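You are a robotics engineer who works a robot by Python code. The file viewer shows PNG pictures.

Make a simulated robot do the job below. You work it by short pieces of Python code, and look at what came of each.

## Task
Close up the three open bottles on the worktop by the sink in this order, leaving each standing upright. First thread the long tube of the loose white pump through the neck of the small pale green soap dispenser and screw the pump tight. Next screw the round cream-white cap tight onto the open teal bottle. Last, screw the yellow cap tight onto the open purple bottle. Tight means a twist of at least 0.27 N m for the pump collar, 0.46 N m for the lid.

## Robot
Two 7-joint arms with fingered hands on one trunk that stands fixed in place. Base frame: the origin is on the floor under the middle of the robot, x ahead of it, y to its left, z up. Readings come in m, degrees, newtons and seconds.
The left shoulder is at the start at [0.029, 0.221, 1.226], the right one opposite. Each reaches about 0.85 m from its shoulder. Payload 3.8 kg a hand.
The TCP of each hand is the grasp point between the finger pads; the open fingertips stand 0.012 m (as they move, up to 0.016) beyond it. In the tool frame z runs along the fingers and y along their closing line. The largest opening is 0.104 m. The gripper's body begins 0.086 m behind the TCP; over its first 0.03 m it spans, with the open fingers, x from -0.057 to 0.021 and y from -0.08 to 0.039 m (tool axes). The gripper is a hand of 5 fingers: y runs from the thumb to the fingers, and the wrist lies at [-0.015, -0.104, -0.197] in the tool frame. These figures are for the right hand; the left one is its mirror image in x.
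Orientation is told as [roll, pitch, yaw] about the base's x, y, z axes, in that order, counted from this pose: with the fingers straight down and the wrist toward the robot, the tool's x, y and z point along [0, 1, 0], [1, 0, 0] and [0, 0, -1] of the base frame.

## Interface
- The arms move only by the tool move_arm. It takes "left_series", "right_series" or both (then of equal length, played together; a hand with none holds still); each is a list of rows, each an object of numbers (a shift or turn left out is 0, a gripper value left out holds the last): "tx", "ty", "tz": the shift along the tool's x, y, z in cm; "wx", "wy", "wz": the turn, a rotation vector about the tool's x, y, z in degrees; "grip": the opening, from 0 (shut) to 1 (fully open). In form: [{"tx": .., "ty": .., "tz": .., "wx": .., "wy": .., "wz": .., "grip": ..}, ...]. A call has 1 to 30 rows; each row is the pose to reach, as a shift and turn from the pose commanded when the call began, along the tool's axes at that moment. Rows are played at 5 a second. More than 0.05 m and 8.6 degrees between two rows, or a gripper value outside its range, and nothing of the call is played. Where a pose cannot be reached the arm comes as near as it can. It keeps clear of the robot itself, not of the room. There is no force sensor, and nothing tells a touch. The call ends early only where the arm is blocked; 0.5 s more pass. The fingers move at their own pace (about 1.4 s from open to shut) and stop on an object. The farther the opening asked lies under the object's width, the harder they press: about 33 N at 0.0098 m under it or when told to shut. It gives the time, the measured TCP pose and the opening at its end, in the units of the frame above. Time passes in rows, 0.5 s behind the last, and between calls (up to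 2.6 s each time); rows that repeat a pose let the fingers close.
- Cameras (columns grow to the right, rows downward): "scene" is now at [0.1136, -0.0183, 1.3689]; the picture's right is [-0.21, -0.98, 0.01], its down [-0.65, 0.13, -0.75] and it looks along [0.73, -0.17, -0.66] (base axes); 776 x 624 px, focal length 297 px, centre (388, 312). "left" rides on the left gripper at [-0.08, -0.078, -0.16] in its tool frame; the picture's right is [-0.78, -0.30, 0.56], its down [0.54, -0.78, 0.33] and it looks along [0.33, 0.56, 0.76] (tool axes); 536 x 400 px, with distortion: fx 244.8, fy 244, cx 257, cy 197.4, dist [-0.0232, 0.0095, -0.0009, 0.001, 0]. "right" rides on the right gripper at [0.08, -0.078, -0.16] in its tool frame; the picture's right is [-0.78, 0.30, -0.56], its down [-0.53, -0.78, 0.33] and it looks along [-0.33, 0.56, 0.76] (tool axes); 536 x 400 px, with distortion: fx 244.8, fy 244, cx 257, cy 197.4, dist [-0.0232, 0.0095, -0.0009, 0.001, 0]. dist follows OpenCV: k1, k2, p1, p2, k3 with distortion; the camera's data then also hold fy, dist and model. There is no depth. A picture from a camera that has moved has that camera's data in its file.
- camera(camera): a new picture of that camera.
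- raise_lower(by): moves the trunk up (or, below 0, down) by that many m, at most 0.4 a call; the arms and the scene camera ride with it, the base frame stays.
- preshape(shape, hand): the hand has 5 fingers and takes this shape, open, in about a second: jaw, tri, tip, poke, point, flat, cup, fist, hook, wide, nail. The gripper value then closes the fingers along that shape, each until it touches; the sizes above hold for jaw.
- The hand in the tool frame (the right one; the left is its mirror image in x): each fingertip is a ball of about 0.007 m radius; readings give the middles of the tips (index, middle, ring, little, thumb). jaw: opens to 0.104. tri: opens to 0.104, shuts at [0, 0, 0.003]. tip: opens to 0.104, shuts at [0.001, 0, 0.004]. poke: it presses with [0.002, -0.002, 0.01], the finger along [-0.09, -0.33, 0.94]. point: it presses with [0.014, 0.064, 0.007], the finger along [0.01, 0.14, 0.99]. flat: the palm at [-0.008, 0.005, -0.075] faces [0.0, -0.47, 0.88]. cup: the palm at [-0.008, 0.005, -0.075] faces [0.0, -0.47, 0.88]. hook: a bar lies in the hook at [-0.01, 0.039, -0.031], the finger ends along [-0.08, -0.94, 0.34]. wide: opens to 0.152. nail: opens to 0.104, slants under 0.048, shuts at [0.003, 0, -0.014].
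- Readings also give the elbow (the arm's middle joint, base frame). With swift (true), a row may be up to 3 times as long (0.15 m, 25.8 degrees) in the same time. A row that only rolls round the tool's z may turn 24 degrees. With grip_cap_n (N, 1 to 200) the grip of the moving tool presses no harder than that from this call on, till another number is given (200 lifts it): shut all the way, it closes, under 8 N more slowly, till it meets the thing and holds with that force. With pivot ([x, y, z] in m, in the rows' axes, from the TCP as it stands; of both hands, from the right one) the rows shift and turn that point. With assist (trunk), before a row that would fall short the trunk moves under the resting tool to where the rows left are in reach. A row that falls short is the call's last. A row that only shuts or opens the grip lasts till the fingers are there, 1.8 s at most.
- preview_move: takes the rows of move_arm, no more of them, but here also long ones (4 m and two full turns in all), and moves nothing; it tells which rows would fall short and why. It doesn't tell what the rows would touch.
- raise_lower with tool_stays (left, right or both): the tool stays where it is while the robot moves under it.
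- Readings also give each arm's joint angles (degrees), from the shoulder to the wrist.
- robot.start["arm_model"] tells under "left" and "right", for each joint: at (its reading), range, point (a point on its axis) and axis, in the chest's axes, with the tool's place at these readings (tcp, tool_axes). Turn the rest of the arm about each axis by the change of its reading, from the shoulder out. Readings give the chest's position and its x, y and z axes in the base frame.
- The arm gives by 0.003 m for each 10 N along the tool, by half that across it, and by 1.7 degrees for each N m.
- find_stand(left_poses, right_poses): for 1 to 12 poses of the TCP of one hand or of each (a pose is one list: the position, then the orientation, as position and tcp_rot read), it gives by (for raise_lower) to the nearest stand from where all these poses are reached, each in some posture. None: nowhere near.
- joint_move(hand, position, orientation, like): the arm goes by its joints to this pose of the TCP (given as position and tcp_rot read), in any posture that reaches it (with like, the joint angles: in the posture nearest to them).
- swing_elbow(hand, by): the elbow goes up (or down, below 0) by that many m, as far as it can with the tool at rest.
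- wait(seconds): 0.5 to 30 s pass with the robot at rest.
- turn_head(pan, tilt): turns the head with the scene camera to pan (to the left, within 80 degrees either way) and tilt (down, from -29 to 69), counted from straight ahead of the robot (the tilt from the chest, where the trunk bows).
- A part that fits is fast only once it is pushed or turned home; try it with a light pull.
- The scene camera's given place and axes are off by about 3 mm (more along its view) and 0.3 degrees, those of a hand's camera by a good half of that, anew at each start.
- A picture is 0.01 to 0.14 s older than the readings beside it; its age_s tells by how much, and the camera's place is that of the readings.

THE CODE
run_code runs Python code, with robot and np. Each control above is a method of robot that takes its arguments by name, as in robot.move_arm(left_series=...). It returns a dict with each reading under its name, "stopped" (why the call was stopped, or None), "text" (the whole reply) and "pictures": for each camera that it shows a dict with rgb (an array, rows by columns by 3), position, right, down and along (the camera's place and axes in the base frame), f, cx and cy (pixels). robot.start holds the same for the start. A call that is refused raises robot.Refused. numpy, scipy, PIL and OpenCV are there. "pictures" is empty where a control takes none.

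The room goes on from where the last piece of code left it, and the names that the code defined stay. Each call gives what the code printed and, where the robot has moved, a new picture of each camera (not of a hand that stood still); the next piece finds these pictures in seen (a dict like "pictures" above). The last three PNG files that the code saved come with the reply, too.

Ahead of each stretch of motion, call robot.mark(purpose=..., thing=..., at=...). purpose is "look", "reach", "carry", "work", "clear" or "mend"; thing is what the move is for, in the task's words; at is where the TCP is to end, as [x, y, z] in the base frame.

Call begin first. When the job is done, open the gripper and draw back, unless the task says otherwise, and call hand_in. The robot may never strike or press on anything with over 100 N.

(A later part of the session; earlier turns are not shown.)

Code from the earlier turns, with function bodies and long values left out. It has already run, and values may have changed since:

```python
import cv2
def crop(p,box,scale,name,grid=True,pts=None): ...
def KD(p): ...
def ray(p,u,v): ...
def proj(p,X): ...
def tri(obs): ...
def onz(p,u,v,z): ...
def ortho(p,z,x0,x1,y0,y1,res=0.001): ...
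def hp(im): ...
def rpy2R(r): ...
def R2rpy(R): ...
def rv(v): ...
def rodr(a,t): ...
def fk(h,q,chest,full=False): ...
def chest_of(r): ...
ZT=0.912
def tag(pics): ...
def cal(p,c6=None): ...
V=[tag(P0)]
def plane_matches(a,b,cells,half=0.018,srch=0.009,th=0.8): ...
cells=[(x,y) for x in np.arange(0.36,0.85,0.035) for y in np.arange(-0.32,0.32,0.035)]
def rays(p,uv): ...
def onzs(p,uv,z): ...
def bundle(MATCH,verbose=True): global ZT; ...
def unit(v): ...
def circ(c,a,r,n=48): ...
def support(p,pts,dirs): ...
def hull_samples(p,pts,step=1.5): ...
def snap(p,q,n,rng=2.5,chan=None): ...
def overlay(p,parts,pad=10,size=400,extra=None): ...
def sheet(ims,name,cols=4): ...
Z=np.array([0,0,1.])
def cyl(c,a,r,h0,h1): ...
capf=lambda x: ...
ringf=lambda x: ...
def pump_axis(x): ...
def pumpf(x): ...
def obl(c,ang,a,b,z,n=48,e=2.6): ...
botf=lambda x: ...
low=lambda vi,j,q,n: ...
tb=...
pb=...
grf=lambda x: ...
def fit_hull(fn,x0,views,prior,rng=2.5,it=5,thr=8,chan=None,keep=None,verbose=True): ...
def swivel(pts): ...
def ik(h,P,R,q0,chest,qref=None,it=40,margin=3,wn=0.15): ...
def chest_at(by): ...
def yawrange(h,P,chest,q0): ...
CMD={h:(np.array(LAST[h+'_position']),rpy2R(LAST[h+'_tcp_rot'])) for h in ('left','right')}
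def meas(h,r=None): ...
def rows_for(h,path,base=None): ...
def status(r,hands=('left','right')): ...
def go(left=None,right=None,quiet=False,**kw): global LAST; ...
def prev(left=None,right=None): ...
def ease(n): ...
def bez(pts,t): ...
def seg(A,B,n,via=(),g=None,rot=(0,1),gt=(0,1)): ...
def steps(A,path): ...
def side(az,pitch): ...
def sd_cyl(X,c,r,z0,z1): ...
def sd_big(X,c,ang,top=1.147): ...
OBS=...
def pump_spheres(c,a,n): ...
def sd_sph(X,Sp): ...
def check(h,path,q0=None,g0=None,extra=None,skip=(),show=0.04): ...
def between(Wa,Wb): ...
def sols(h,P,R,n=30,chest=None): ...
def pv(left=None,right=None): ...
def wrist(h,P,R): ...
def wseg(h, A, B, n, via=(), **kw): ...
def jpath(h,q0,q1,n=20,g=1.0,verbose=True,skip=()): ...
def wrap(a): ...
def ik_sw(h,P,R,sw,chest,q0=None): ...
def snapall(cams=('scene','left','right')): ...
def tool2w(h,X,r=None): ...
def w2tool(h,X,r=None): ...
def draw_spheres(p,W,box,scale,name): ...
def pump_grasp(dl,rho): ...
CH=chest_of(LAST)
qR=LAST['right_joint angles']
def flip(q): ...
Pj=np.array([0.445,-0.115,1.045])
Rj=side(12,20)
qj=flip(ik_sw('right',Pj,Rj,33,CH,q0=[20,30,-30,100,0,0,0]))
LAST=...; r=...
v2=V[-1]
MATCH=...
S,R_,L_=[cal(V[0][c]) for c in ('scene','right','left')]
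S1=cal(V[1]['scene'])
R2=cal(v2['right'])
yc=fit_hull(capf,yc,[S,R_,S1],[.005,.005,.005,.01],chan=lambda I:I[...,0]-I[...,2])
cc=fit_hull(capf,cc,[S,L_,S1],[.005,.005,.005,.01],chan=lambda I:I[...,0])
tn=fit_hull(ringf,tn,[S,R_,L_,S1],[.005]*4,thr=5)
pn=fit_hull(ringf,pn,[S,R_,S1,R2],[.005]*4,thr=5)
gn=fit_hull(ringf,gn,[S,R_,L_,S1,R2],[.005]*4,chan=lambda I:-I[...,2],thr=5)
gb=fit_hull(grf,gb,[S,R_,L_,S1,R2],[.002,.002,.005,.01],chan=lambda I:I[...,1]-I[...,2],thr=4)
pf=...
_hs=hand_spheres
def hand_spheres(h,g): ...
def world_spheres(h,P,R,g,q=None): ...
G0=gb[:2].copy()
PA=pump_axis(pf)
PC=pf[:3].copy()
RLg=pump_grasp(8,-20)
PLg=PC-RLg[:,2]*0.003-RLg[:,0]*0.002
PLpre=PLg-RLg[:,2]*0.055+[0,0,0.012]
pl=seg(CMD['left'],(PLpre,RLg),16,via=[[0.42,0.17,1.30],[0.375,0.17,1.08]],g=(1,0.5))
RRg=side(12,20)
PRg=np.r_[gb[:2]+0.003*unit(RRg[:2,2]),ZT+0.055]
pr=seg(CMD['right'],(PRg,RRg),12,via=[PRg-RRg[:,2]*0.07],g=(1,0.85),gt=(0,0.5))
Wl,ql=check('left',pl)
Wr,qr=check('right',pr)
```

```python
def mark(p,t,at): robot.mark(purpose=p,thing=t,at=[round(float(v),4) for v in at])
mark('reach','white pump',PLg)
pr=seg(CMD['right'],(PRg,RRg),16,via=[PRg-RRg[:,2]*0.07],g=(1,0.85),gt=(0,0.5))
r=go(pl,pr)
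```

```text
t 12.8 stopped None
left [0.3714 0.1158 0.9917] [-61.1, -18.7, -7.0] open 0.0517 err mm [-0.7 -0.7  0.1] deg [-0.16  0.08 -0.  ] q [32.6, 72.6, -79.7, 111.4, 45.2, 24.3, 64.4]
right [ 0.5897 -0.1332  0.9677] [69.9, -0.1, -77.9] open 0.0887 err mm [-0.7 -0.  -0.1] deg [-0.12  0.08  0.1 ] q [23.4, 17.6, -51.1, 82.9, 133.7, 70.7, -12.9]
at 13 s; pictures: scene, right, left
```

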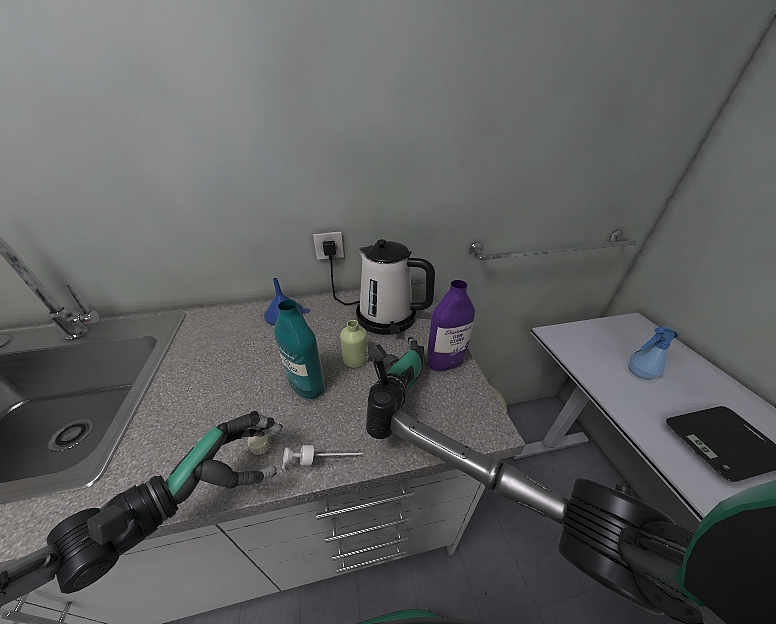

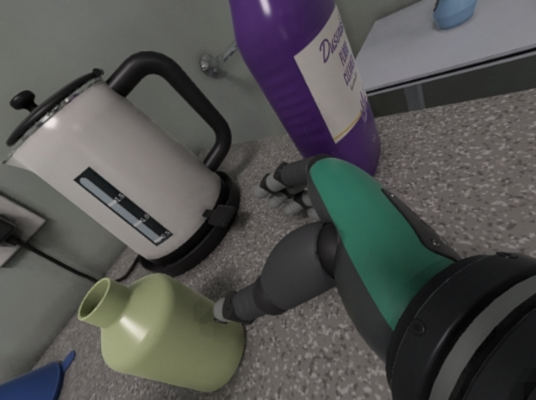

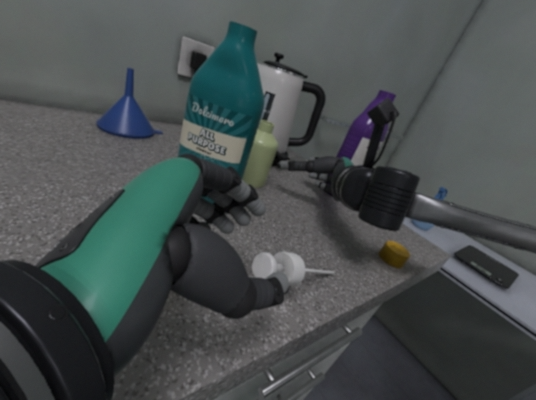

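```python
V.append(tag(seen));v3=V[-1];S3,R3,L3=[cal(v3[c]) for c in ('scene','right','left')]
X,e=tri([(S3,352.5,322.5),(R3,95,298),(L3,265,123)]);print(X,e)
gb3=fit_hull(grf,[X[0],X[1],0.0313,0.087],[S3,R3],[.005,.005,.0005,.002],chan=lambda I:I[...,1]-I[...,2],thr=4,rng=5)
print('thumb',tool2w('right',LAST['right_fingertips']))
for row,(P,R,g) in zip(rows_for('right',pr,(Pj,Rj)),pr):
    th=P+R@[0,-0.008-0.052*g,0.002];print(row,th,round(np.hypot(*(th[:2]-G0))-0.0313-0.008,4))
crop(S3,(325,300,445,400),8,'a.png')
print(r['text'])
```

```text
[ 0.631  -0.0509  1.0272] [array([-0.4732,  0.2329]), array([ 4.5905, -0.6999]), array([ 0.0474, -1.3859])]
fit [ 0.6267 -0.0505  0.0322  0.0871] med px 0.26 n 283
thumb [[ 0.6054 -0.1818  0.9718]
 [ 0.6007 -0.1835  0.9561]
 [ 0.5918 -0.1869  0.9417]
 [ 0.5709 -0.19    0.9331]
 [ 0.5823 -0.0821  0.9672]]
{'tx': -0.1821, 'ty': 0.3475, 'tz': 0.6357, 'wx': 0.0, 'wy': -0.0, 'wz': -0.0, 'grip': 0.9889404296875} [ 0.4404 -0.0588  1.0404] 0.1258
{'tx': -0.4049, 'ty': 0.7727, 'tz': 1.4417, 'wx': 0.0, 'wy': -0.0, 'wz': -0.0, 'grip': 0.9748046875} [ 0.4481 -0.0622  1.0356] 0.1174
{'tx': -0.6547, 'ty': 1.2495, 'tz': 2.3884, 'wx': 0.0, 'wy': -0.0, 'wz': -0.0, 'grip': 0.9580322265625} [ 0.4572 -0.0661  1.03  ] 0.1076
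{'tx': -0.9184, 'ty': 1.7526, 'tz': 3.4468, 'wx': 0.0, 'wy': -0.0, 'wz': -0.0, 'grip': 0.9390625} [ 0.4673 -0.0701  1.0239] 0.0968
{'tx': -1.1834, 'ty': 2.2584, 'tz': 4.5881, 'wx': 0.0, 'wy': -0.0, 'wz': -0.0, 'grip': 0.9183349609375} [ 0.4782 -0.074   1.0175] 0.0853
{'tx': -1.4389, 'ty': 2.746, 'tz': 5.7847, 'wx': 0.0, 'wy': -0.0, 'wz': -0.0, 'grip': 0.8962890625} [ 0.4896 -0.0778  1.011 ] 0.0735
{'tx': -1.6759, 'ty': 3.1982, 'tz': 7.0101, 'wx': 0.0, 'wy': -0.0, 'wz': -0.0, 'grip': 0.8733642578125} [ 0.5012 -0.0811  1.0046] 0.0618
{'tx': -1.8871, 'ty': 3.6012, 'tz': 8.2392, 'wx': 0.0, 'wy': -0.0, 'wz': -0.0, 'grip': 0.85} [ 0.5129 -0.084   0.9984] 0.0504
{'tx': -2.0678, 'ty': 3.9461, 'tz': 9.4482, 'wx': 0.0, 'wy': -0.0, 'wz': -0.0, 'grip': 0.85} [ 0.5241 -0.0852  0.9926] 0.0406
{'tx': -2.2154, 'ty': 4.2278, 'tz': 10.6149, 'wx': 0.0, 'wy': -0.0, 'wz': -0.0, 'grip': 0.85} [ 0.5349 -0.0857  0.9872] 0.0319
{'tx': -2.3297, 'ty': 4.4458, 'tz': 11.7188, 'wx': 0.0, 'wy': -0.0, 'wz': -0.0, 'grip': 0.85} [ 0.5451 -0.0858  0.9823] 0.0247
{'tx': -2.4123, 'ty': 4.6035, 'tz': 12.7403, 'wx': 0.0, 'wy': -0.0, 'wz': -0.0, 'grip': 0.85} [ 0.5546 -0.0854  0.9781] 0.0192
{'tx': -2.4669, 'ty': 4.7077, 'tz': 13.6614, 'wx': 0.0, 'wy': -0.0, 'wz': -0.0, 'grip': 0.85} [ 0.5631 -0.0847  0.9744] 0.0156
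{'tx': -2.4984, 'ty': 4.7678, 'tz': 14.4648, 'wx': 0.0, 'wy': -0.0, 'wz': -0.0, 'grip': 0.85} [ 0.5705 -0.0837  0.9714] 0.0136
{'tx': -2.5127, 'ty': 4.7951, 'tz': 15.1339, 'wx': 0.0, 'wy': -0.0, 'wz': -0.0, 'grip': 0.85} [ 0.5767 -0.0827  0.9689] 0.013
{'tx': -2.5161, 'ty': 4.8017, 'tz': 15.6522, 'wx': 0.0, 'wy': -0.0, 'wz': -0.0, 'grip': 0.85} [ 0.5814 -0.0817  0.9671] 0.0131
time: 12.8
left_position: [0.3714, 0.1158, 0.9917]
left_tcp_rot: [-61.1, -18.7, -7.0]
left_opening: 0.0517
left_shape: jaw
left_fingertips: [[-0.007, 0.0335, 0.0039], [0.011, 0.033, 0.0041], [0.028, 0.032, 0.0007], [0.0437, 0.0362, -0.0114], [-0.0002, -0.0335, 0.0035]]
left_joint angles: [32.6, 72.6, -79.7, 111.4, 45.2, 24.3, 64.4]
left_elbow: [0.0787, 0.4918, 1.2375]
right_position: [0.5897, -0.1332, 0.9677]
right_tcp_rot: [69.9, -0.1, -77.9]
right_opening: 0.0887
right_shape: jaw
right_fingertips: [[0.0056, 0.0508, 0.0035], [-0.0109, 0.0515, 0.0042], [-0.0277, 0.0529, 0.0003], [-0.043, 0.0515, -0.0165], [0.0008, -0.0515, 0.0034]]
right_joint angles: [23.4, 17.6, -51.1, 82.9, 133.7, 70.7, -12.9]
right_elbow: [0.1411, -0.2874, 1.0745]
left joints allow a turn about the tool's z of: [360.0, -20.0]
right joints allow a turn about the tool's z of: [70.0, -240.0]
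trunk travel left (down, up): [-0.4, 0.056]
chest position: [-0.0266, -0.0005, 1.3305]
chest axes: [[1.0, 0.0, -0.0099], [0.0, 1.0, -0.0001], [0.0099, 0.0001, 1.0]]
head pan, tilt: [-12.1, 37.4]
at 13 s; pictures: a.png
```

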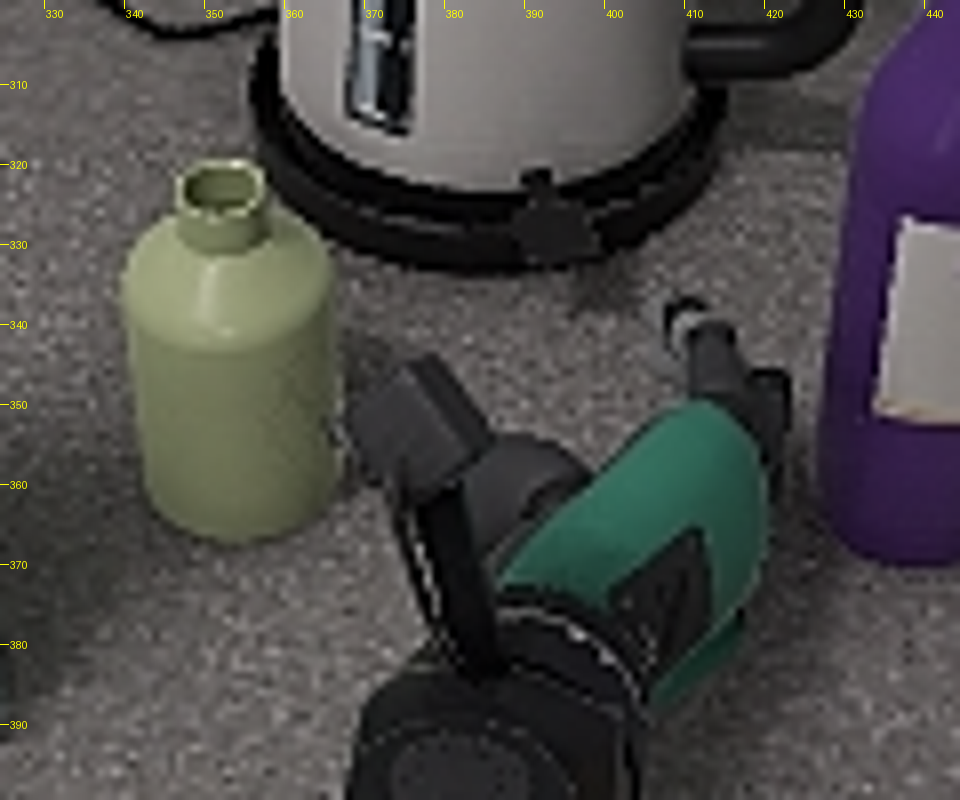

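```python
v4=snapall();S4,R4,L4=[cal(v4[c]) for c in ('scene','right','left')]
GCH=lambda I:I[...,1]-I[...,2]
for Sx,Rx,Lx in ((S3,R3,L3),(S4,R4,L4)):
    g_=fit_hull(grf,gb3,[Sx,Rx],[.005,.005,.0005,.002],chan=GCH,thr=4,rng=4)
    n_=fit_hull(ringf,[g_[0],g_[1],1.0324,0.0106],[Sx,Rx],[.005,.005,.005,.0005],chan=lambda I:-I[...,2],thr=5,rng=4)
pf4=fit_hull(pumpf,pf,[S4,L4],[.004,.004,.004,.1,.1,.001,.001,.001,.002,.001,.002],chan=lambda I:I.mean(2),thr=12,rng=2)
sheet([overlay(R4,grf(g_)+ringf(n_),size=450),overlay(S4,grf(g_)+ringf(n_),size=450),overlay(L4,pumpf(pf),size=450),overlay(S4,pumpf(pf),size=450),overlay(L4,botf(tb)+ringf(tn),size=450),overlay(S4,botf(pb),size=450)],'a.png',3)
print(np.abs(R3['rgb'].astype(int)-R4['rgb']).mean())
```

```text
fit [ 0.6267 -0.0505  0.0322  0.0871] med px 0.25 n 283
fit [ 0.6225 -0.0511  1.0337  0.0109] med px 0.21 n 81
fit [ 0.6267 -0.0505  0.0322  0.0871] med px 0.26 n 285
fit [ 0.6224 -0.0511  1.0337  0.0109] med px 0.21 n 81
fit [ 0.3764  0.0645  0.9454 -0.0472  0.3989  0.0154  0.0068  0.0017  0.1052  0.0111  0.0415] med px 0.42 n 255
3.0775513059701494
at 13 s; pictures: a.png
```

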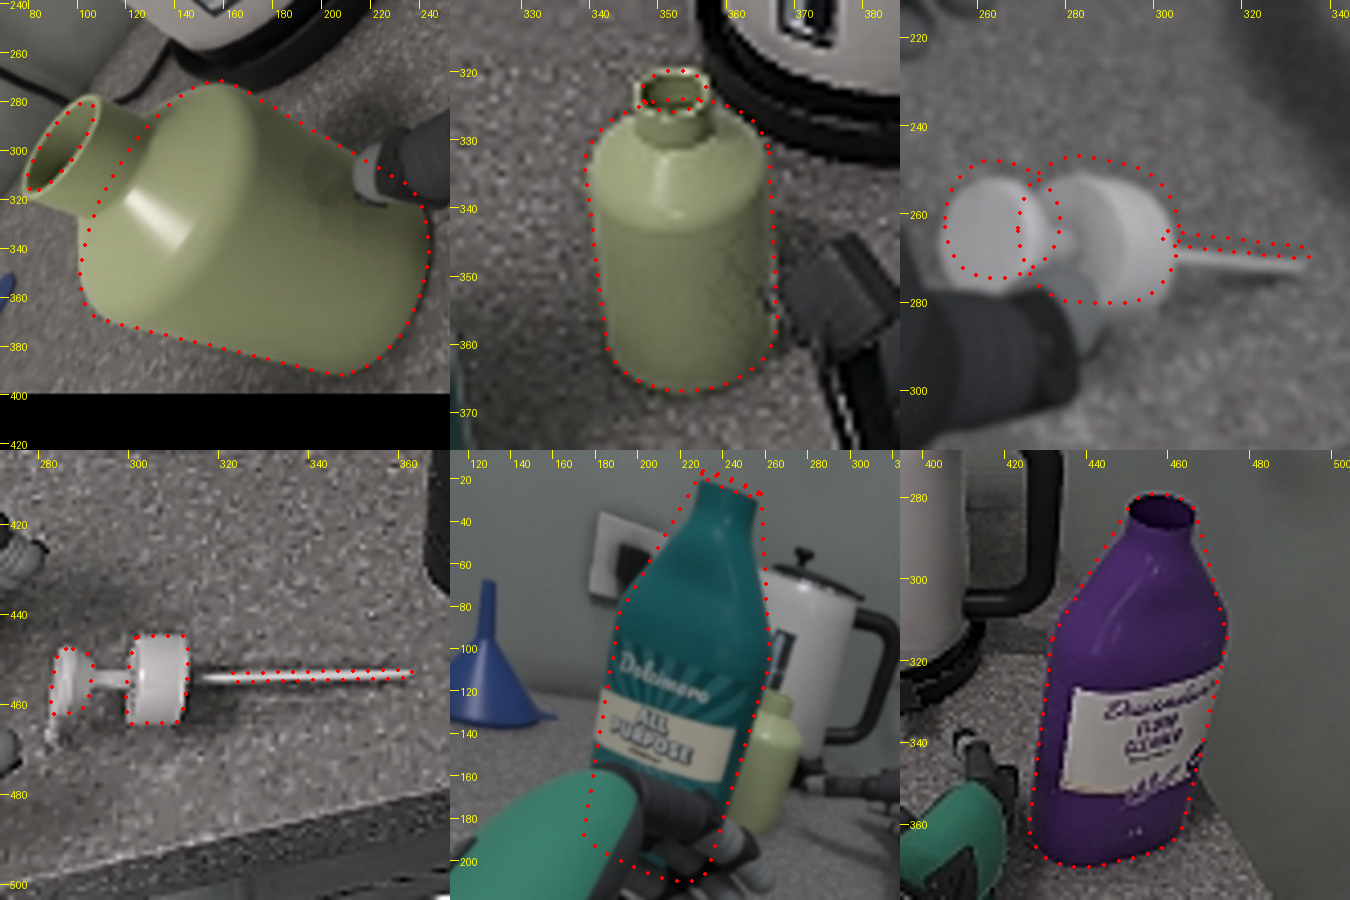

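```python
cells2=[(x,y) for x in np.arange(0.36,0.8,0.025) for y in np.arange(-0.32,0.34,0.025)]
for a in (v4['left'],v4['right'],v4['scene']):
    for b in (V[0]['scene'],V[0]['right'],V[0]['left']):
        m=plane_matches(a,b,cells2 if a['cam']!='scene' else cells,th=0.7,srch=0.016);print(len(m),end=' ');MATCH+=m
bundle(MATCH)
def refit():
    global S,R_,L_,S1,R2,S4,R4,L4
    S,R_,L_=[cal(V[0][c]) for c in ('scene','right','left')];S1=cal(V[1]['scene']);R2=cal(v2['right']);S4,R4,L4=[cal(v4[c]) for c in ('scene','right','left')]
refit()
yc=fit_hull(capf,yc,[S,R_,S1,L4],[.005,.005,.005,.01],chan=lambda I:I[...,0]-I[...,2])
cc=fit_hull(capf,cc,[S,L_,S1],[.005,.005,.005,.01],chan=lambda I:I[...,0])
tn=fit_hull(ringf,tn,[S,R_,L_,S1],[.005]*4,thr=5)
pn=fit_hull(ringf,pn,[S,R_,S1,R2],[.005]*4,thr=5)
gn=fit_hull(ringf,gn,[S,R_,L_,S1,R2],[.005]*4,chan=lambda I:-I[...,2],thr=5)
g_=fit_hull(grf,gb3,[S4,R4],[.005,.005,.002,.002],chan=GCH,thr=4,rng=4)
n_=fit_hull(ringf,[g_[0],g_[1],gn[2],0.0106],[S4,R4],[.005,.005,.005,.0005],chan=lambda I:-I[...,2],thr=5,rng=4)
pf=fit_hull(pumpf,pf,[S,L_,R_,S1],[.004,.004,.004,.1,.1,.003,.003,.002,.005,.003,.004],chan=lambda I:I.mean(2),thr=12,rng=2)
sheet([overlay(R4,grf(g_)+ringf(n_),size=450),overlay(S4,grf(g_)+ringf(n_),size=450),overlay(L4,pumpf(pf),size=450),overlay(S4,pumpf(pf),size=450),overlay(L4,ringf(tn),size=450),overlay(L4,capf(yc),size=450)],'a.png',3)
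```

```text
46 25 55 5 4 0 62 25 48 ZT 0.9092434420347585 +- 0.0010691162350940197 rms mm 0.23951443418047325
scene [-1.1688  2.7956  1.6747] [ 0.2621  0.3545 -0.1799]
left [ 0.3466 -2.5917  2.5906] [-0.0595  0.0142  0.0949]
right [ 2.2242 -0.6099 -0.9209] [-0.1323 -0.0228 -0.0924]
fit [ 0.3658 -0.1716  0.0186  0.0233] med px 0.18 n 206
fit [0.4362 0.1592 0.0187 0.0234] med px 0.27 n 149
fit [0.5671 0.0701 1.1426 0.0168] med px 0.21 n 171
fit [ 0.5706 -0.2756  1.1428  0.0166] med px 0.18 n 128
fit [ 0.5896 -0.1355  1.0287  0.0107] med px 0.17 n 118
fit [ 0.6279 -0.051   0.0323  0.0876] med px 0.28 n 286
fit [ 0.6234 -0.0517  1.0309  0.011 ] med px 0.20 n 81
fit [0.3765 0.0651 0.9476 0.0033 0.3482 0.0156 0.009  0.0017 0.1062 0.0114 0.0382] med px 0.15 n 479
at 13 s; pictures: a.png
```

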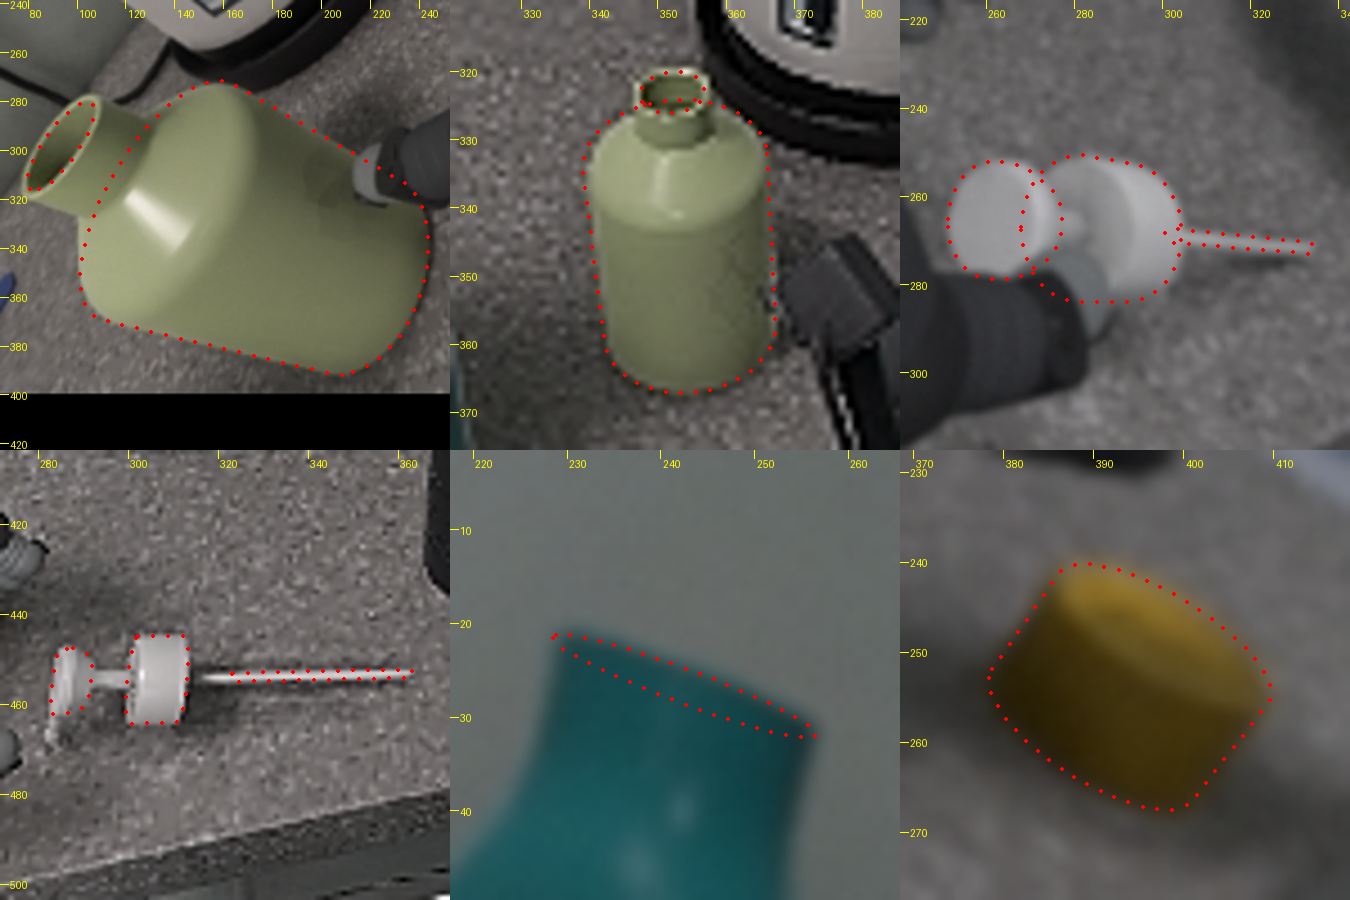

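```python
def gfull(x):
    # x,y,z0, r, h_cyl, h_neckbase, r_neck, h_top, tiltx, tilty
    a=unit([x[8],x[9],1]);b=np.array(x[:3])
    return [np.vstack([circ(b,a,x[3]-0.003),circ(b+a*0.004,a,x[3]),circ(b+a*x[4],a,x[3]),circ(b+a*(x[4]+0.005),a,x[3]-0.002),circ(b+a*x[5],a,x[6])]),cyl(b,a,x[6],x[5],x[7])]
def gkeep(vs,xx):
    def k(vi,j,q,n):
        other=proj(vs[vi],gfull(xx)[1-j]);hl=cv2.convexHull(other.astype(np.float32))
        return np.array([cv2.pointPolygonTest(hl,(float(a),float(b)),True)<-1.5 for a,b in q])
    return k
x0=[gn[0],gn[1],ZT,0.0315,0.083,0.104,0.0125,0.12,0,0];vs=[S,R_,L_,S1,R2]
GF=fit_hull(gfull,x0,vs,[.003,.003,.002,.002,.005,.003,.002,.003,1e-4,1e-4],chan=GCH,thr=4,keep=gkeep(vs,x0))
x1=GF.copy();x1[:2]=[0.626,-0.051];vs=[S4,R4]
GF2=fit_hull(gfull,x1,vs,[.005,.005,.003,.0003,.001,.001,.0003,.0005,.05,.05],chan=GCH,thr=4,keep=gkeep(vs,x1),rng=4)
x1=GF.copy();x1[:2]=[0.626,-0.051]
GF3=fit_hull(gfull,x1,vs,[.005,.005,.003,.0003,.001,.001,.0003,.0005,1e-4,1e-4],chan=GCH,thr=4,keep=gkeep(vs,x1),rng=4)
sheet([overlay(R4,gfull(GF2),size=450),overlay(S4,gfull(GF2),size=450),overlay(L4,gfull(GF2),size=450),overlay(R4,gfull(GF3),size=450),overlay(S4,gfull(GF3),size=450),overlay(R2,gfull(GF),size=450)],'a.png',3)
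```

```text
fit [ 0.5899 -0.1356  0.9087  0.0318  0.0854  0.104   0.013   0.1202 -0.     -0.    ] med px 0.19 n 510
fit [ 0.6248 -0.0517  0.9108  0.0317  0.0847  0.105   0.0129  0.1204 -0.0093 -0.0002] med px 0.14 n 365
fit [ 0.6244 -0.0517  0.911   0.0317  0.0844  0.1046  0.013   0.1199 -0.      0.    ] med px 0.15 n 366
at 13 s; pictures: a.png
```

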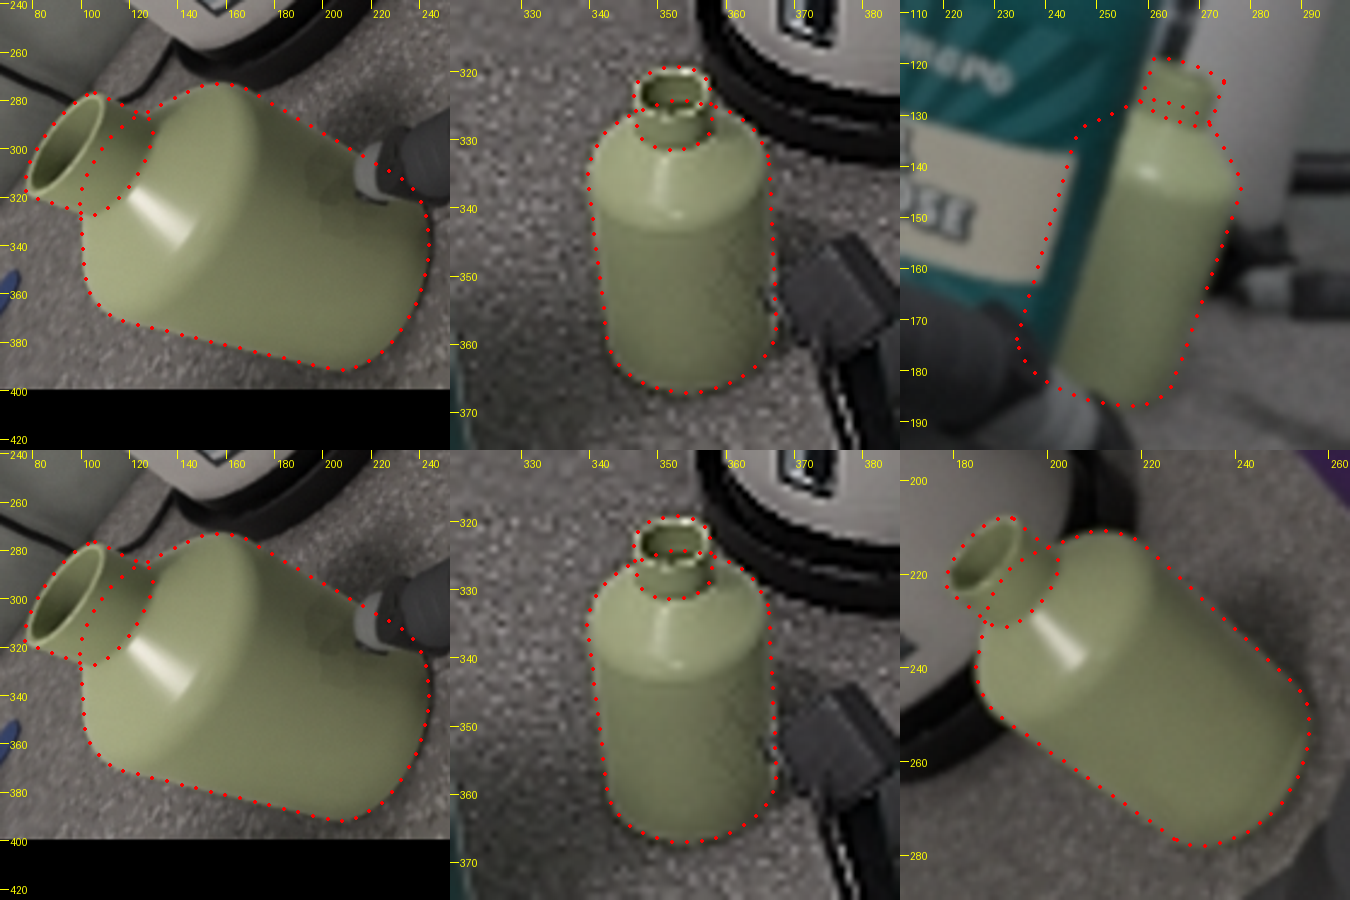

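```python
ZT=0.9097
G0=GF[:2].copy();gb[:2]=[0.6245,-0.0517];tb[:2]=tn[:2];pb[:2]=pn[:2]
OBS['green']=lambda X:np.minimum(sd_cyl(X,gb,0.0318,ZT,ZT+0.095),sd_cyl(X,gb,0.014,ZT,1.030))
PA=pump_axis(pf);PC=pf[:3].copy()+[0,0,0.0004];PN=-unit(np.cross([1,0,0],PA))
RLg=pump_grasp(8,-20);PLg=PC-RLg[:,2]*0.003-RLg[:,0]*0.002
pl=seg(CMD['left'],(PLg,RLg),14,via=[PLg-RLg[:,2]*0.025],g=0.5)
RRg=side(28,20);PRg=np.r_[gb[:2]+0.003*unit(RRg[:2,2]),ZT+0.055]
pr=seg(CMD['right'],(PRg,RRg),14,via=[[0.545,-0.125,0.972],PRg-np.r_[unit(RRg[:2,2]),0]*0.075+[0,0.015,0.005]],g=0.9)
print(steps(CMD['left'],pl),steps(CMD['right'],pr))
Wl,ql=check('left',pl);Wr,qr=check('right',pr);between(Wl,Wr)
print([round((OBS['green'](W[:,:3])-W[:,3]).min(),4) for W in Wr])
print(pv(pl,pr))
```

```text
(np.float64(0.0059), np.float64(0.0)) (np.float64(0.0125), np.float64(1.4))
left ik worst 0.0000 q [ 25.  61. -73. 105.  45.  21.  58.] {'table': (0.0181, 13, 35), 'ccap': (0.013, 13, 30), 'pump': (0.0096, 13, 44)}
right ik worst 0.0000 q [ 21.   4. -37.  73. 124.  46. -24.] {'table': (0.0141, 13, 35), 'teal': (0.0362, 11, 44), 'purple': (0.0208, 0, 22), 'green': (0.0132, 13, 43)}
hand-hand 0.065 13
[np.float64(0.0165), np.float64(0.0219), np.float64(0.0271), np.float64(0.0315), np.float64(0.0344), np.float64(0.0356), np.float64(0.0351), np.float64(0.0331), np.float64(0.0299), np.float64(0.026), np.float64(0.0189), np.float64(0.0143), np.float64(0.0137), np.float64(0.0132)]
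['every row is in reach']
at 13 s; pictures: scene
```

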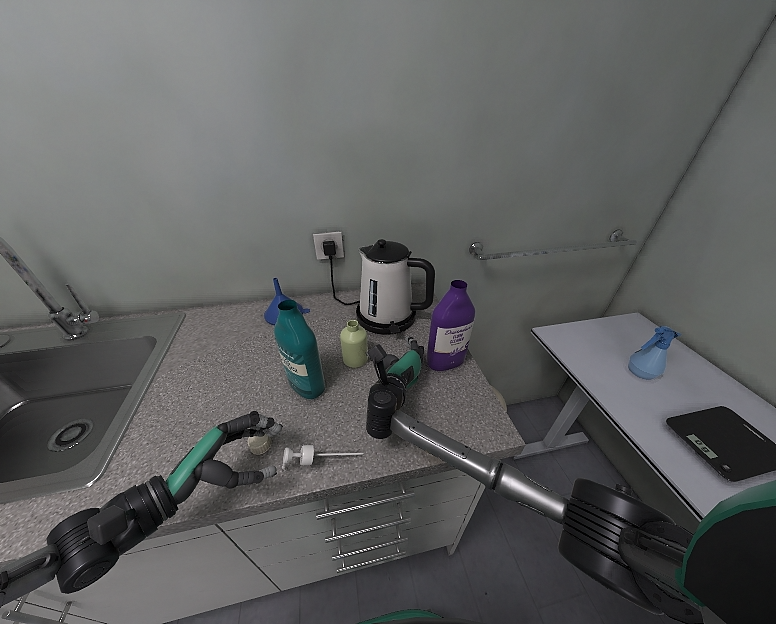

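```python
mark('mend','small pale green soap dispenser',PRg)
r=go(right=pr)
```

```text
t 16.0 stopped None
left [0.3713 0.1161 0.9917] [-61.1, -18.7, -7.0] open 0.0517 err mm [-0.8 -0.4  0.1] deg [-0.16  0.08 -0.  ] q [32.5, 72.6, -79.7, 111.4, 45.2, 24.2, 64.3]
right [ 0.6276 -0.0507  0.9651] [70.1, 0.0, -62.1] open 0.0935 err mm [ 0.5 -0.4  0.4] deg [ 0.05 -0.09 -0.1 ] q [30.8, 13.3, -56.2, 72.8, 136.0, 55.5, -13.4]
at 16 s; pictures: scene, right
```

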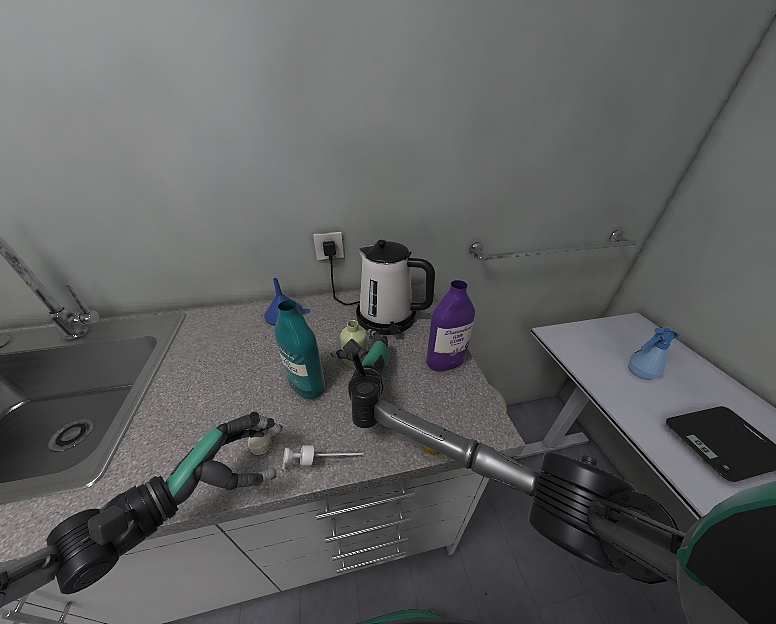

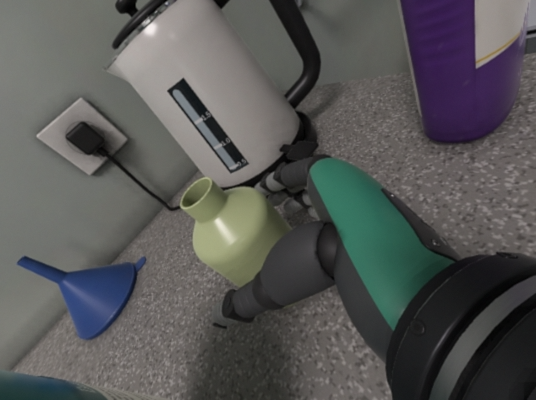

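```python
V.append(tag(seen));v5=V[-1];R5=cal(v5['right'])
n5=fit_hull(ringf,[gb[0],gb[1],1.030,0.0108],[R5],[.004,.004,.0005,.0003],chan=lambda I:-I[...,2],thr=5,rng=4)
print(w2tool('right',[n5[0],n5[1],PRg[2]]))
if np.hypot(*(n5[:2]-gb[:2]))<0.005:
    mark('reach','white pump',PLg)
    pl=seg(CMD['left'],(PLg,RLg),8,via=[PLg-RLg[:,2]*0.025],g=0.5)
    pr=[(PRg,RRg,g) for g in (0.8,0.72,0.66,0.61,0.56,0.5,0.5,0.5)]
    r=go(pl,pr);print(r['right_fingertips'])
```

```text
fit [ 0.6207 -0.0508  1.0299  0.011 ] med px 0.18 n 56
[-0.0025 -0.0031 -0.0056]
t 18.1 stopped None
left [0.3761 0.0662 0.9519] [-61.1, -18.7, -7.0] open 0.0517 err mm [ 0.4 -0.6  0.9] deg [-0.18  0.08  0.  ] q [27.4, 61.1, -76.7, 105.1, 49.1, 21.4, 55.1]
right [ 0.6276 -0.0508  0.965 ] [70.0, -0.1, -62.1] open 0.0521 err mm [ 0.5 -0.5  0.3] deg [-0.09 -0.05 -0.1 ] q [30.8, 13.3, -56.2, 72.8, 135.9, 55.5, -13.4]
[[0.0066, 0.0325, 0.0039], [-0.0106, 0.0349, 0.0038], [-0.0282, 0.035, -0.0005], [-0.0428, 0.0301, -0.0121], [0.0011, -0.0355, 0.003]]
at 18 s; pictures: scene, right, left
```

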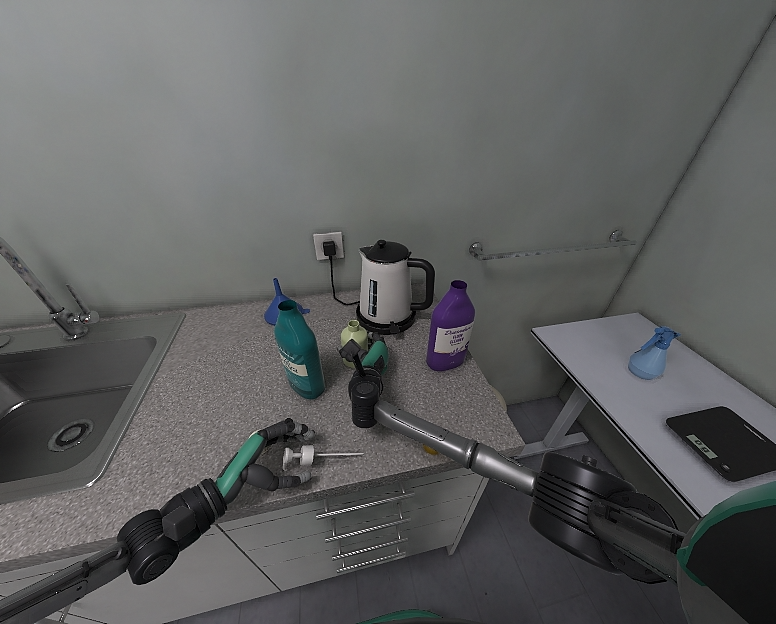

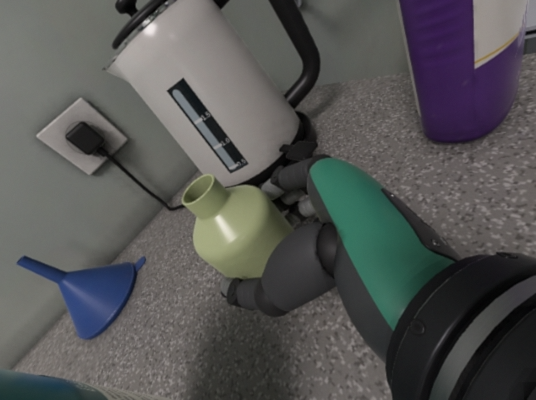

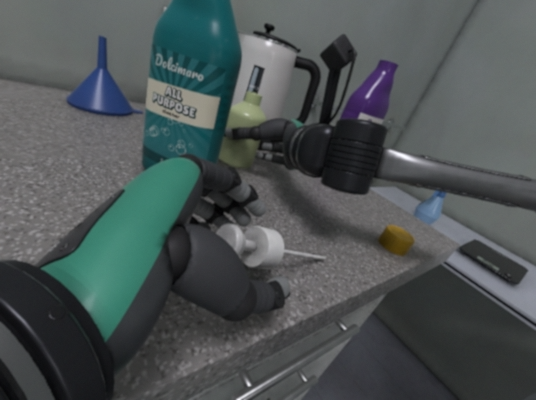

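```python
V.append(tag(seen));v6=V[-1];S6,R6,L6=[cal(v6[c]) for c in ('scene','right','left')]
def greenmask(p):
    I=p['rgb'].astype(float);return cv2.GaussianBlur(I[...,1]-I[...,2],(0,0),0.7)
def keep_free(vs,xx,parts=gfull,dark=62):
    def k(vi,j,q,n):
        ok=np.ones(len(q),bool)
        for jj,o in enumerate(parts(xx)):
            if jj==j: continue
            hl=cv2.convexHull(proj(vs[vi],o).astype(np.float32));ok&=np.array([cv2.pointPolygonTest(hl,(float(a),float(b)),True)<-1.5 for a,b in q])
        return ok
    return k
x1=GF.copy();x1[:3]=[0.623,-0.052,ZT];vs=[S6,R6,L6]
G6=fit_hull(gfull,x1,vs,[.005,.005,.003,.0002,.0005,.0005,.0002,.0005,.05,.05],chan=GCH,thr=6,keep=keep_free(vs,x1),rng=3)
a=unit([G6[8],G6[9],1])
for t in tool2w('right',LAST['right_fingertips']):
    d=t-G6[:3];print(t,'h',round(d@a,4),'radial',round(np.linalg.norm(d-(d@a)*a),4))
print(w2tool('right',G6[:3]+a*0.055))
p6=fit_hull(pumpf,pf,[S6,L6],[.003,.003,.003,.05,.05,.0003,.0003,.0003,.0005,.0003,.0005],chan=lambda I:I.mean(2),thr=12,rng=2)
print('collar in tool',w2tool('left',p6[:3]))
sheet([overlay(R6,gfull(G6),size=600,pad=25),overlay(L6,gfull(G6),size=600,pad=25),overlay(L6,pumpf(p6),size=600,pad=25),overlay(S6,pumpf(p6),size=600,pad=15)],'a.png',2)
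```

```text
fit [ 0.6228 -0.0512  0.9103  0.0315  0.0846  0.104   0.013   0.1193  0.0131 -0.0185] med px 0.24 n 246
[ 0.648  -0.0767  0.9699] h 0.0604 radial 0.0345
[ 0.6439 -0.0817  0.9538] h 0.0443 radial 0.036
[ 0.6351 -0.0865  0.9387] h 0.0292 radial 0.0367
[ 0.6187 -0.0896  0.929 ] h 0.0193 radial 0.0383
[ 0.6138 -0.0179  0.9649] h 0.0539 radial 0.0357
[-0.0012 -0.0006 -0.0041]
fit [0.3771 0.0653 0.9481 0.0205 0.3314 0.0157 0.0091 0.0015 0.106  0.0123 0.0379] med px 0.19 n 270
collar in tool [ 0.0031 -0.0002  0.0025]
at 18 s; pictures: a.png
```

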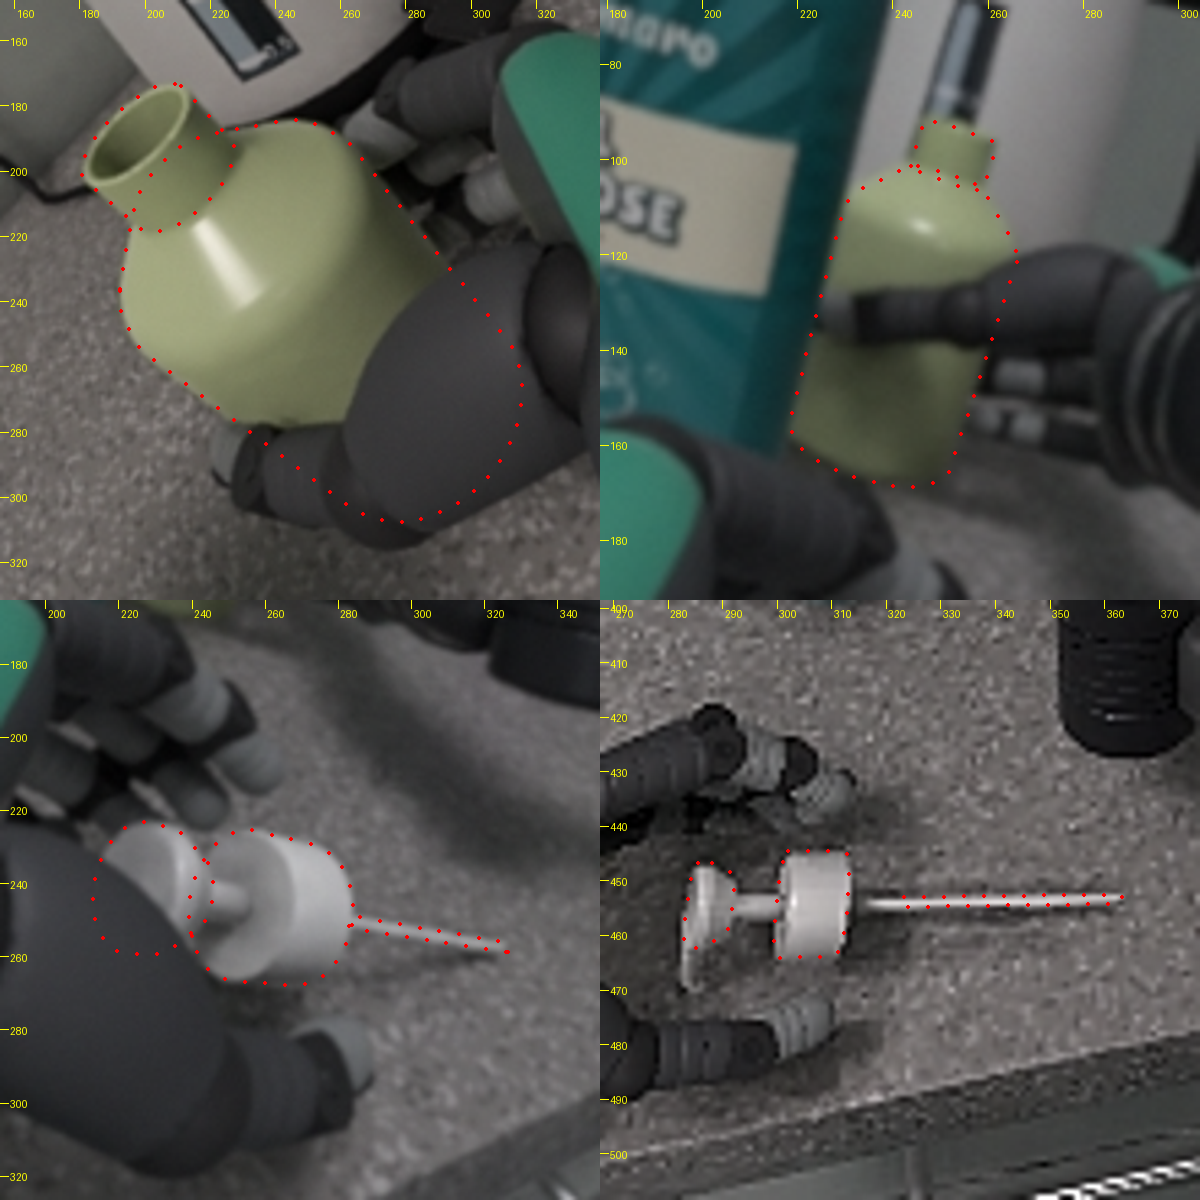

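```python
mark('reach','white pump',PLg)
r=go([(PLg,RLg,g) for g in (0.40,0.33,0.27,0.2,0.14,0.14)],[(PRg,RRg,0.42)]);print(r['left_fingertips']);print(r['right_fingertips'])
V.append(tag(seen if False else r['pictures'])) if r['pictures'] else None
```

```text
t 20.3 stopped None
left [0.3763 0.0662 0.952 ] [-61.1, -18.8, -6.9] open 0.0254 err mm [ 0.6 -0.6  1. ] deg [-0.19 -0.02  0.1 ] q [27.4, 61.1, -76.7, 105.1, 49.1, 21.4, 55.1]
right [ 0.6275 -0.0508  0.9649] [70.0, -0.1, -62.1] open 0.0504 err mm [ 0.4 -0.5  0.2] deg [-0.09 -0.05 -0.1 ] q [30.8, 13.3, -56.3, 72.8, 136.0, 55.5, -13.5]
[[-0.0043, 0.0208, 0.004], [0.0108, 0.023, 0.0038], [0.0267, 0.0156, 0.002], [0.0421, 0.0183, -0.0123], [-0.0011, -0.0159, 0.0014]]
[[0.0058, 0.0318, 0.0045], [-0.0111, 0.0345, 0.0034], [-0.0282, 0.035, -0.0005], [-0.043, 0.0281, -0.0118], [0.0003, -0.0361, 0.0026]]
at 20 s; pictures: scene, left
```

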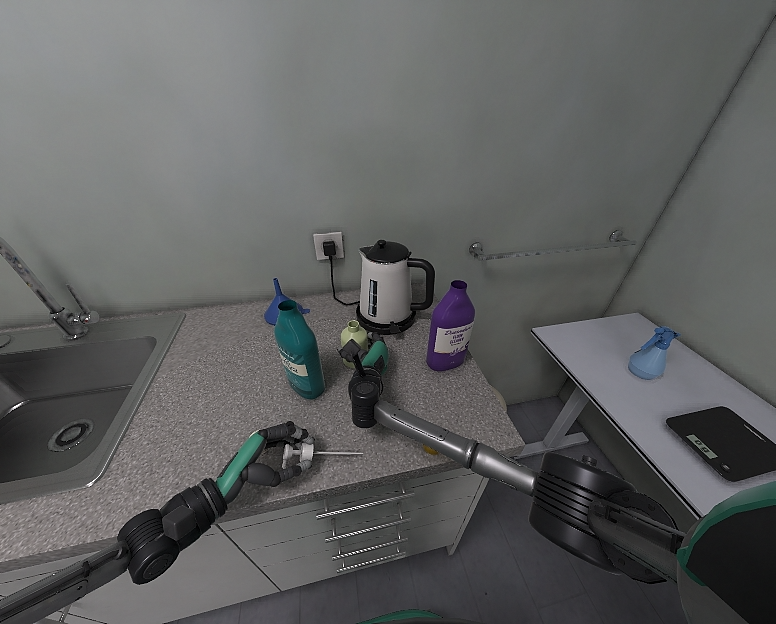

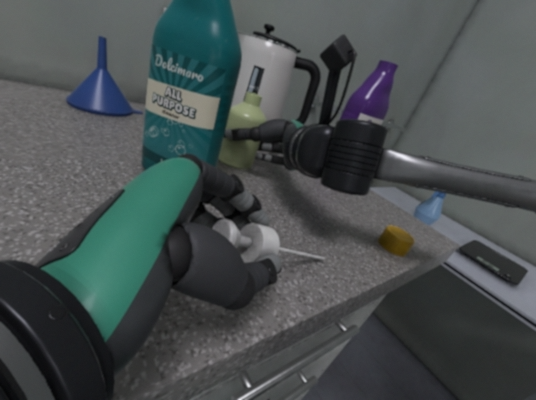

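```python
v7=snapall();S7,R7,L7=[cal(v7[c]) for c in ('scene','right','left')]
x1=G6.copy();vs=[S7,R7,L7]
G7=fit_hull(gfull,x1,vs,[.005,.005,.003,.0002,.0005,.0005,.0002,.0005,.05,.05],chan=GCH,thr=6,keep=keep_free(vs,x1),rng=3)
p7=fit_hull(pumpf,p6,[S7,L7],[.003,.003,.003,.05,.05,.0003,.0003,.0003,.0005,.0003,.0005],chan=lambda I:I.mean(2),thr=12,rng=3)
sheet([overlay(R7,gfull(G7),size=500,pad=25),overlay(L7,pumpf(p7),size=500,pad=25),overlay(S7,pumpf(p7),size=500,pad=15)],'a.png',3)
def align(a,b):
    a,b=unit(a),unit(b);ax=np.cross(a,b);s=np.linalg.norm(ax)
    return np.eye(3) if s<1e-9 else rodr(ax/s,np.arctan2(s,a@b))
Pl,Rl=meas('left');Pr,Rr=meas('right')
c_t=Rl.T@(p7[:3]-Pl);a_t=Rl.T@pump_axis(p7);n_t=Rl.T@PN;print('pump in tool',c_t,a_t,n_t)
gb_t=Rr.T@(G7[:3]-Pr);ga_t=Rr.T@unit([G7[8],G7[9],1]);print('green in tool',gb_t,ga_t)
def over(C,yaw,c_t,a_t):
    R=rpy2R([0,0,yaw]);R=align(R@a_t,Z)@R
    return np.array(C)-R@c_t,R
def stand(B,az,pitch,b_t,a_t):
    R=side(az,pitch);R=align(R@a_t,Z)@R
    return np.array(B)-R@b_t,R
pump_x=pump_spheres(c_t,a_t,n_t)
green_x=np.array([[*(gb_t+ga_t*h),0.032] for h in (0.03,0.05,0.07)]+[[*(gb_t+ga_t*0.107),0.014]])
for WS,az in (([0.45,-0.06],55),([0.46,-0.05],50),([0.44,-0.04],55)):
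    HR=stand([*WS,ZT],az,20,gb_t,ga_t)
    pr=seg(CMD['right'],HR,14,via=[CMD['right'][0]+[-0.01,-0.005,0.02],HR[0]+[0.03,0,0.02]])
    Wr,qr=check('right',pr,extra=green_x,skip=('green','pump'))
    HL=over([*WS,1.15],70,c_t,a_t)
    pl=seg(CMD['left'],HL,20,via=[CMD['left'][0]+[0,0.03,0.12],[0.40,0.07,1.22],HL[0]+[0,0,0.03]],rot=(0.06,0.95))
    Wl,ql=check('left',pl,extra=pump_x,skip=('green','pump'));between(Wl,Wr)
    tail=[(*over([*WS,1.03],y,c_t,a_t),None) for y in range(70,-231,-30)]
    Wt,_=check('left',[(*over([*WS,1.025],y,c_t,a_t),None) for y in range(70,-181,-10)],q0=ql,skip=('green','pump'));between(Wt,[Wr[-1][:-4]])
    print(WS,pv(pl[1::2]+tail,pr[1::2]))
```

```text
fit [ 0.6226 -0.0512  0.9097  0.0317  0.0841  0.1041  0.0129  0.1193  0.0064 -0.011 ] med px 0.21 n 246
fit [0.3824 0.0655 0.9475 0.0635 0.3384 0.0153 0.0091 0.0014 0.1055 0.0119 0.0384] med px 0.19 n 269
pump in tool [0.0055 0.0044 0.003 ] [ 0.1666  0.0593 -0.9842] [ 0.9312 -0.3417  0.1271]
green in tool [-0.0534 -0.002   0.0146] [ 0.9398  0.0144 -0.3415]
right ik worst 0.0000 q [  4.  40. -49. 110. 132.  34. -20.] {'table': (-0.002, 13, 76), 'ycap': (0.0164, 13, 57)}
left ik worst 0.0185 q [ 108.  -19. -114.   54.   99. -112.  130.] {'table': (0.0105, 0, 97), 'ccap': (0.0236, 0, 31)}
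hand-hand 0.0113 19
left ik worst 0.0012 q [  79.  -19.  -86.   11.  108. -111. -150.] {'teal': (0.0032, 25, 64)}
hand-hand 0.0258 10
[0.45, -0.06] ['left hand would fall short: row 20, 21 (row 20: the arm is stretched; short by 0.004 m and 24.0 degrees; no clear posture reaches the last pose from here; with assist the robot looks for a place from which the rows are in reach)']
right ik worst 0.0000 q [  2.  33. -47. 108. 131.  39. -23.] {'table': (-0.002, 13, 76), 'ycap': (0.0258, 13, 57)}
left ik worst 0.0180 q [ 108.  -17. -114.   54.   97. -112.  129.] {'table': (0.0105, 0, 97), 'ccap': (0.0236, 0, 31)}
hand-hand 0.0113 19
left ik worst 0.0057 q [  79.  -15.  -89.   15.  111. -110. -150.] {'teal': (0.0031, 25, 64)}
hand-hand 0.0265 10
[0.46, -0.05] ['left hand would fall short: row 20, 21 (row 20: the arm is stretched; short by 0.005 m and 27.0 degrees; no clear posture reaches the last pose from here; with assist the robot looks for a place from which the rows are in reach)']
right ik worst 0.0000 q [  3.  37. -50. 111. 131.  36. -22.] {'table': (-0.002, 13, 76), 'ycap': (0.0251, 13, 56)}
left ik worst 0.0200 q [ 111.  -13. -115.   63.  101. -111.  134.] {'table': (0.0105, 0, 97), 'ccap': (0.0236, 0, 31)}
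hand-hand 0.0113 19
left ik worst 0.0000 q [  78.   -4.  -87.   36.  112. -108. -140.] {'teal': (0.0045, 25, 64)}
hand-hand 0.0258 10
[0.44, -0.04] ['left hand would fall short: row 21 (row 21: joint 2, 6 at its end (1 is at the shoulder); short by 0.005 m and 333.0 degrees; no clear posture reaches the last pose from here; with assist the robot looks for a place from which the rows are in reach)']
at 20 s; pictures: scene, a.png
```

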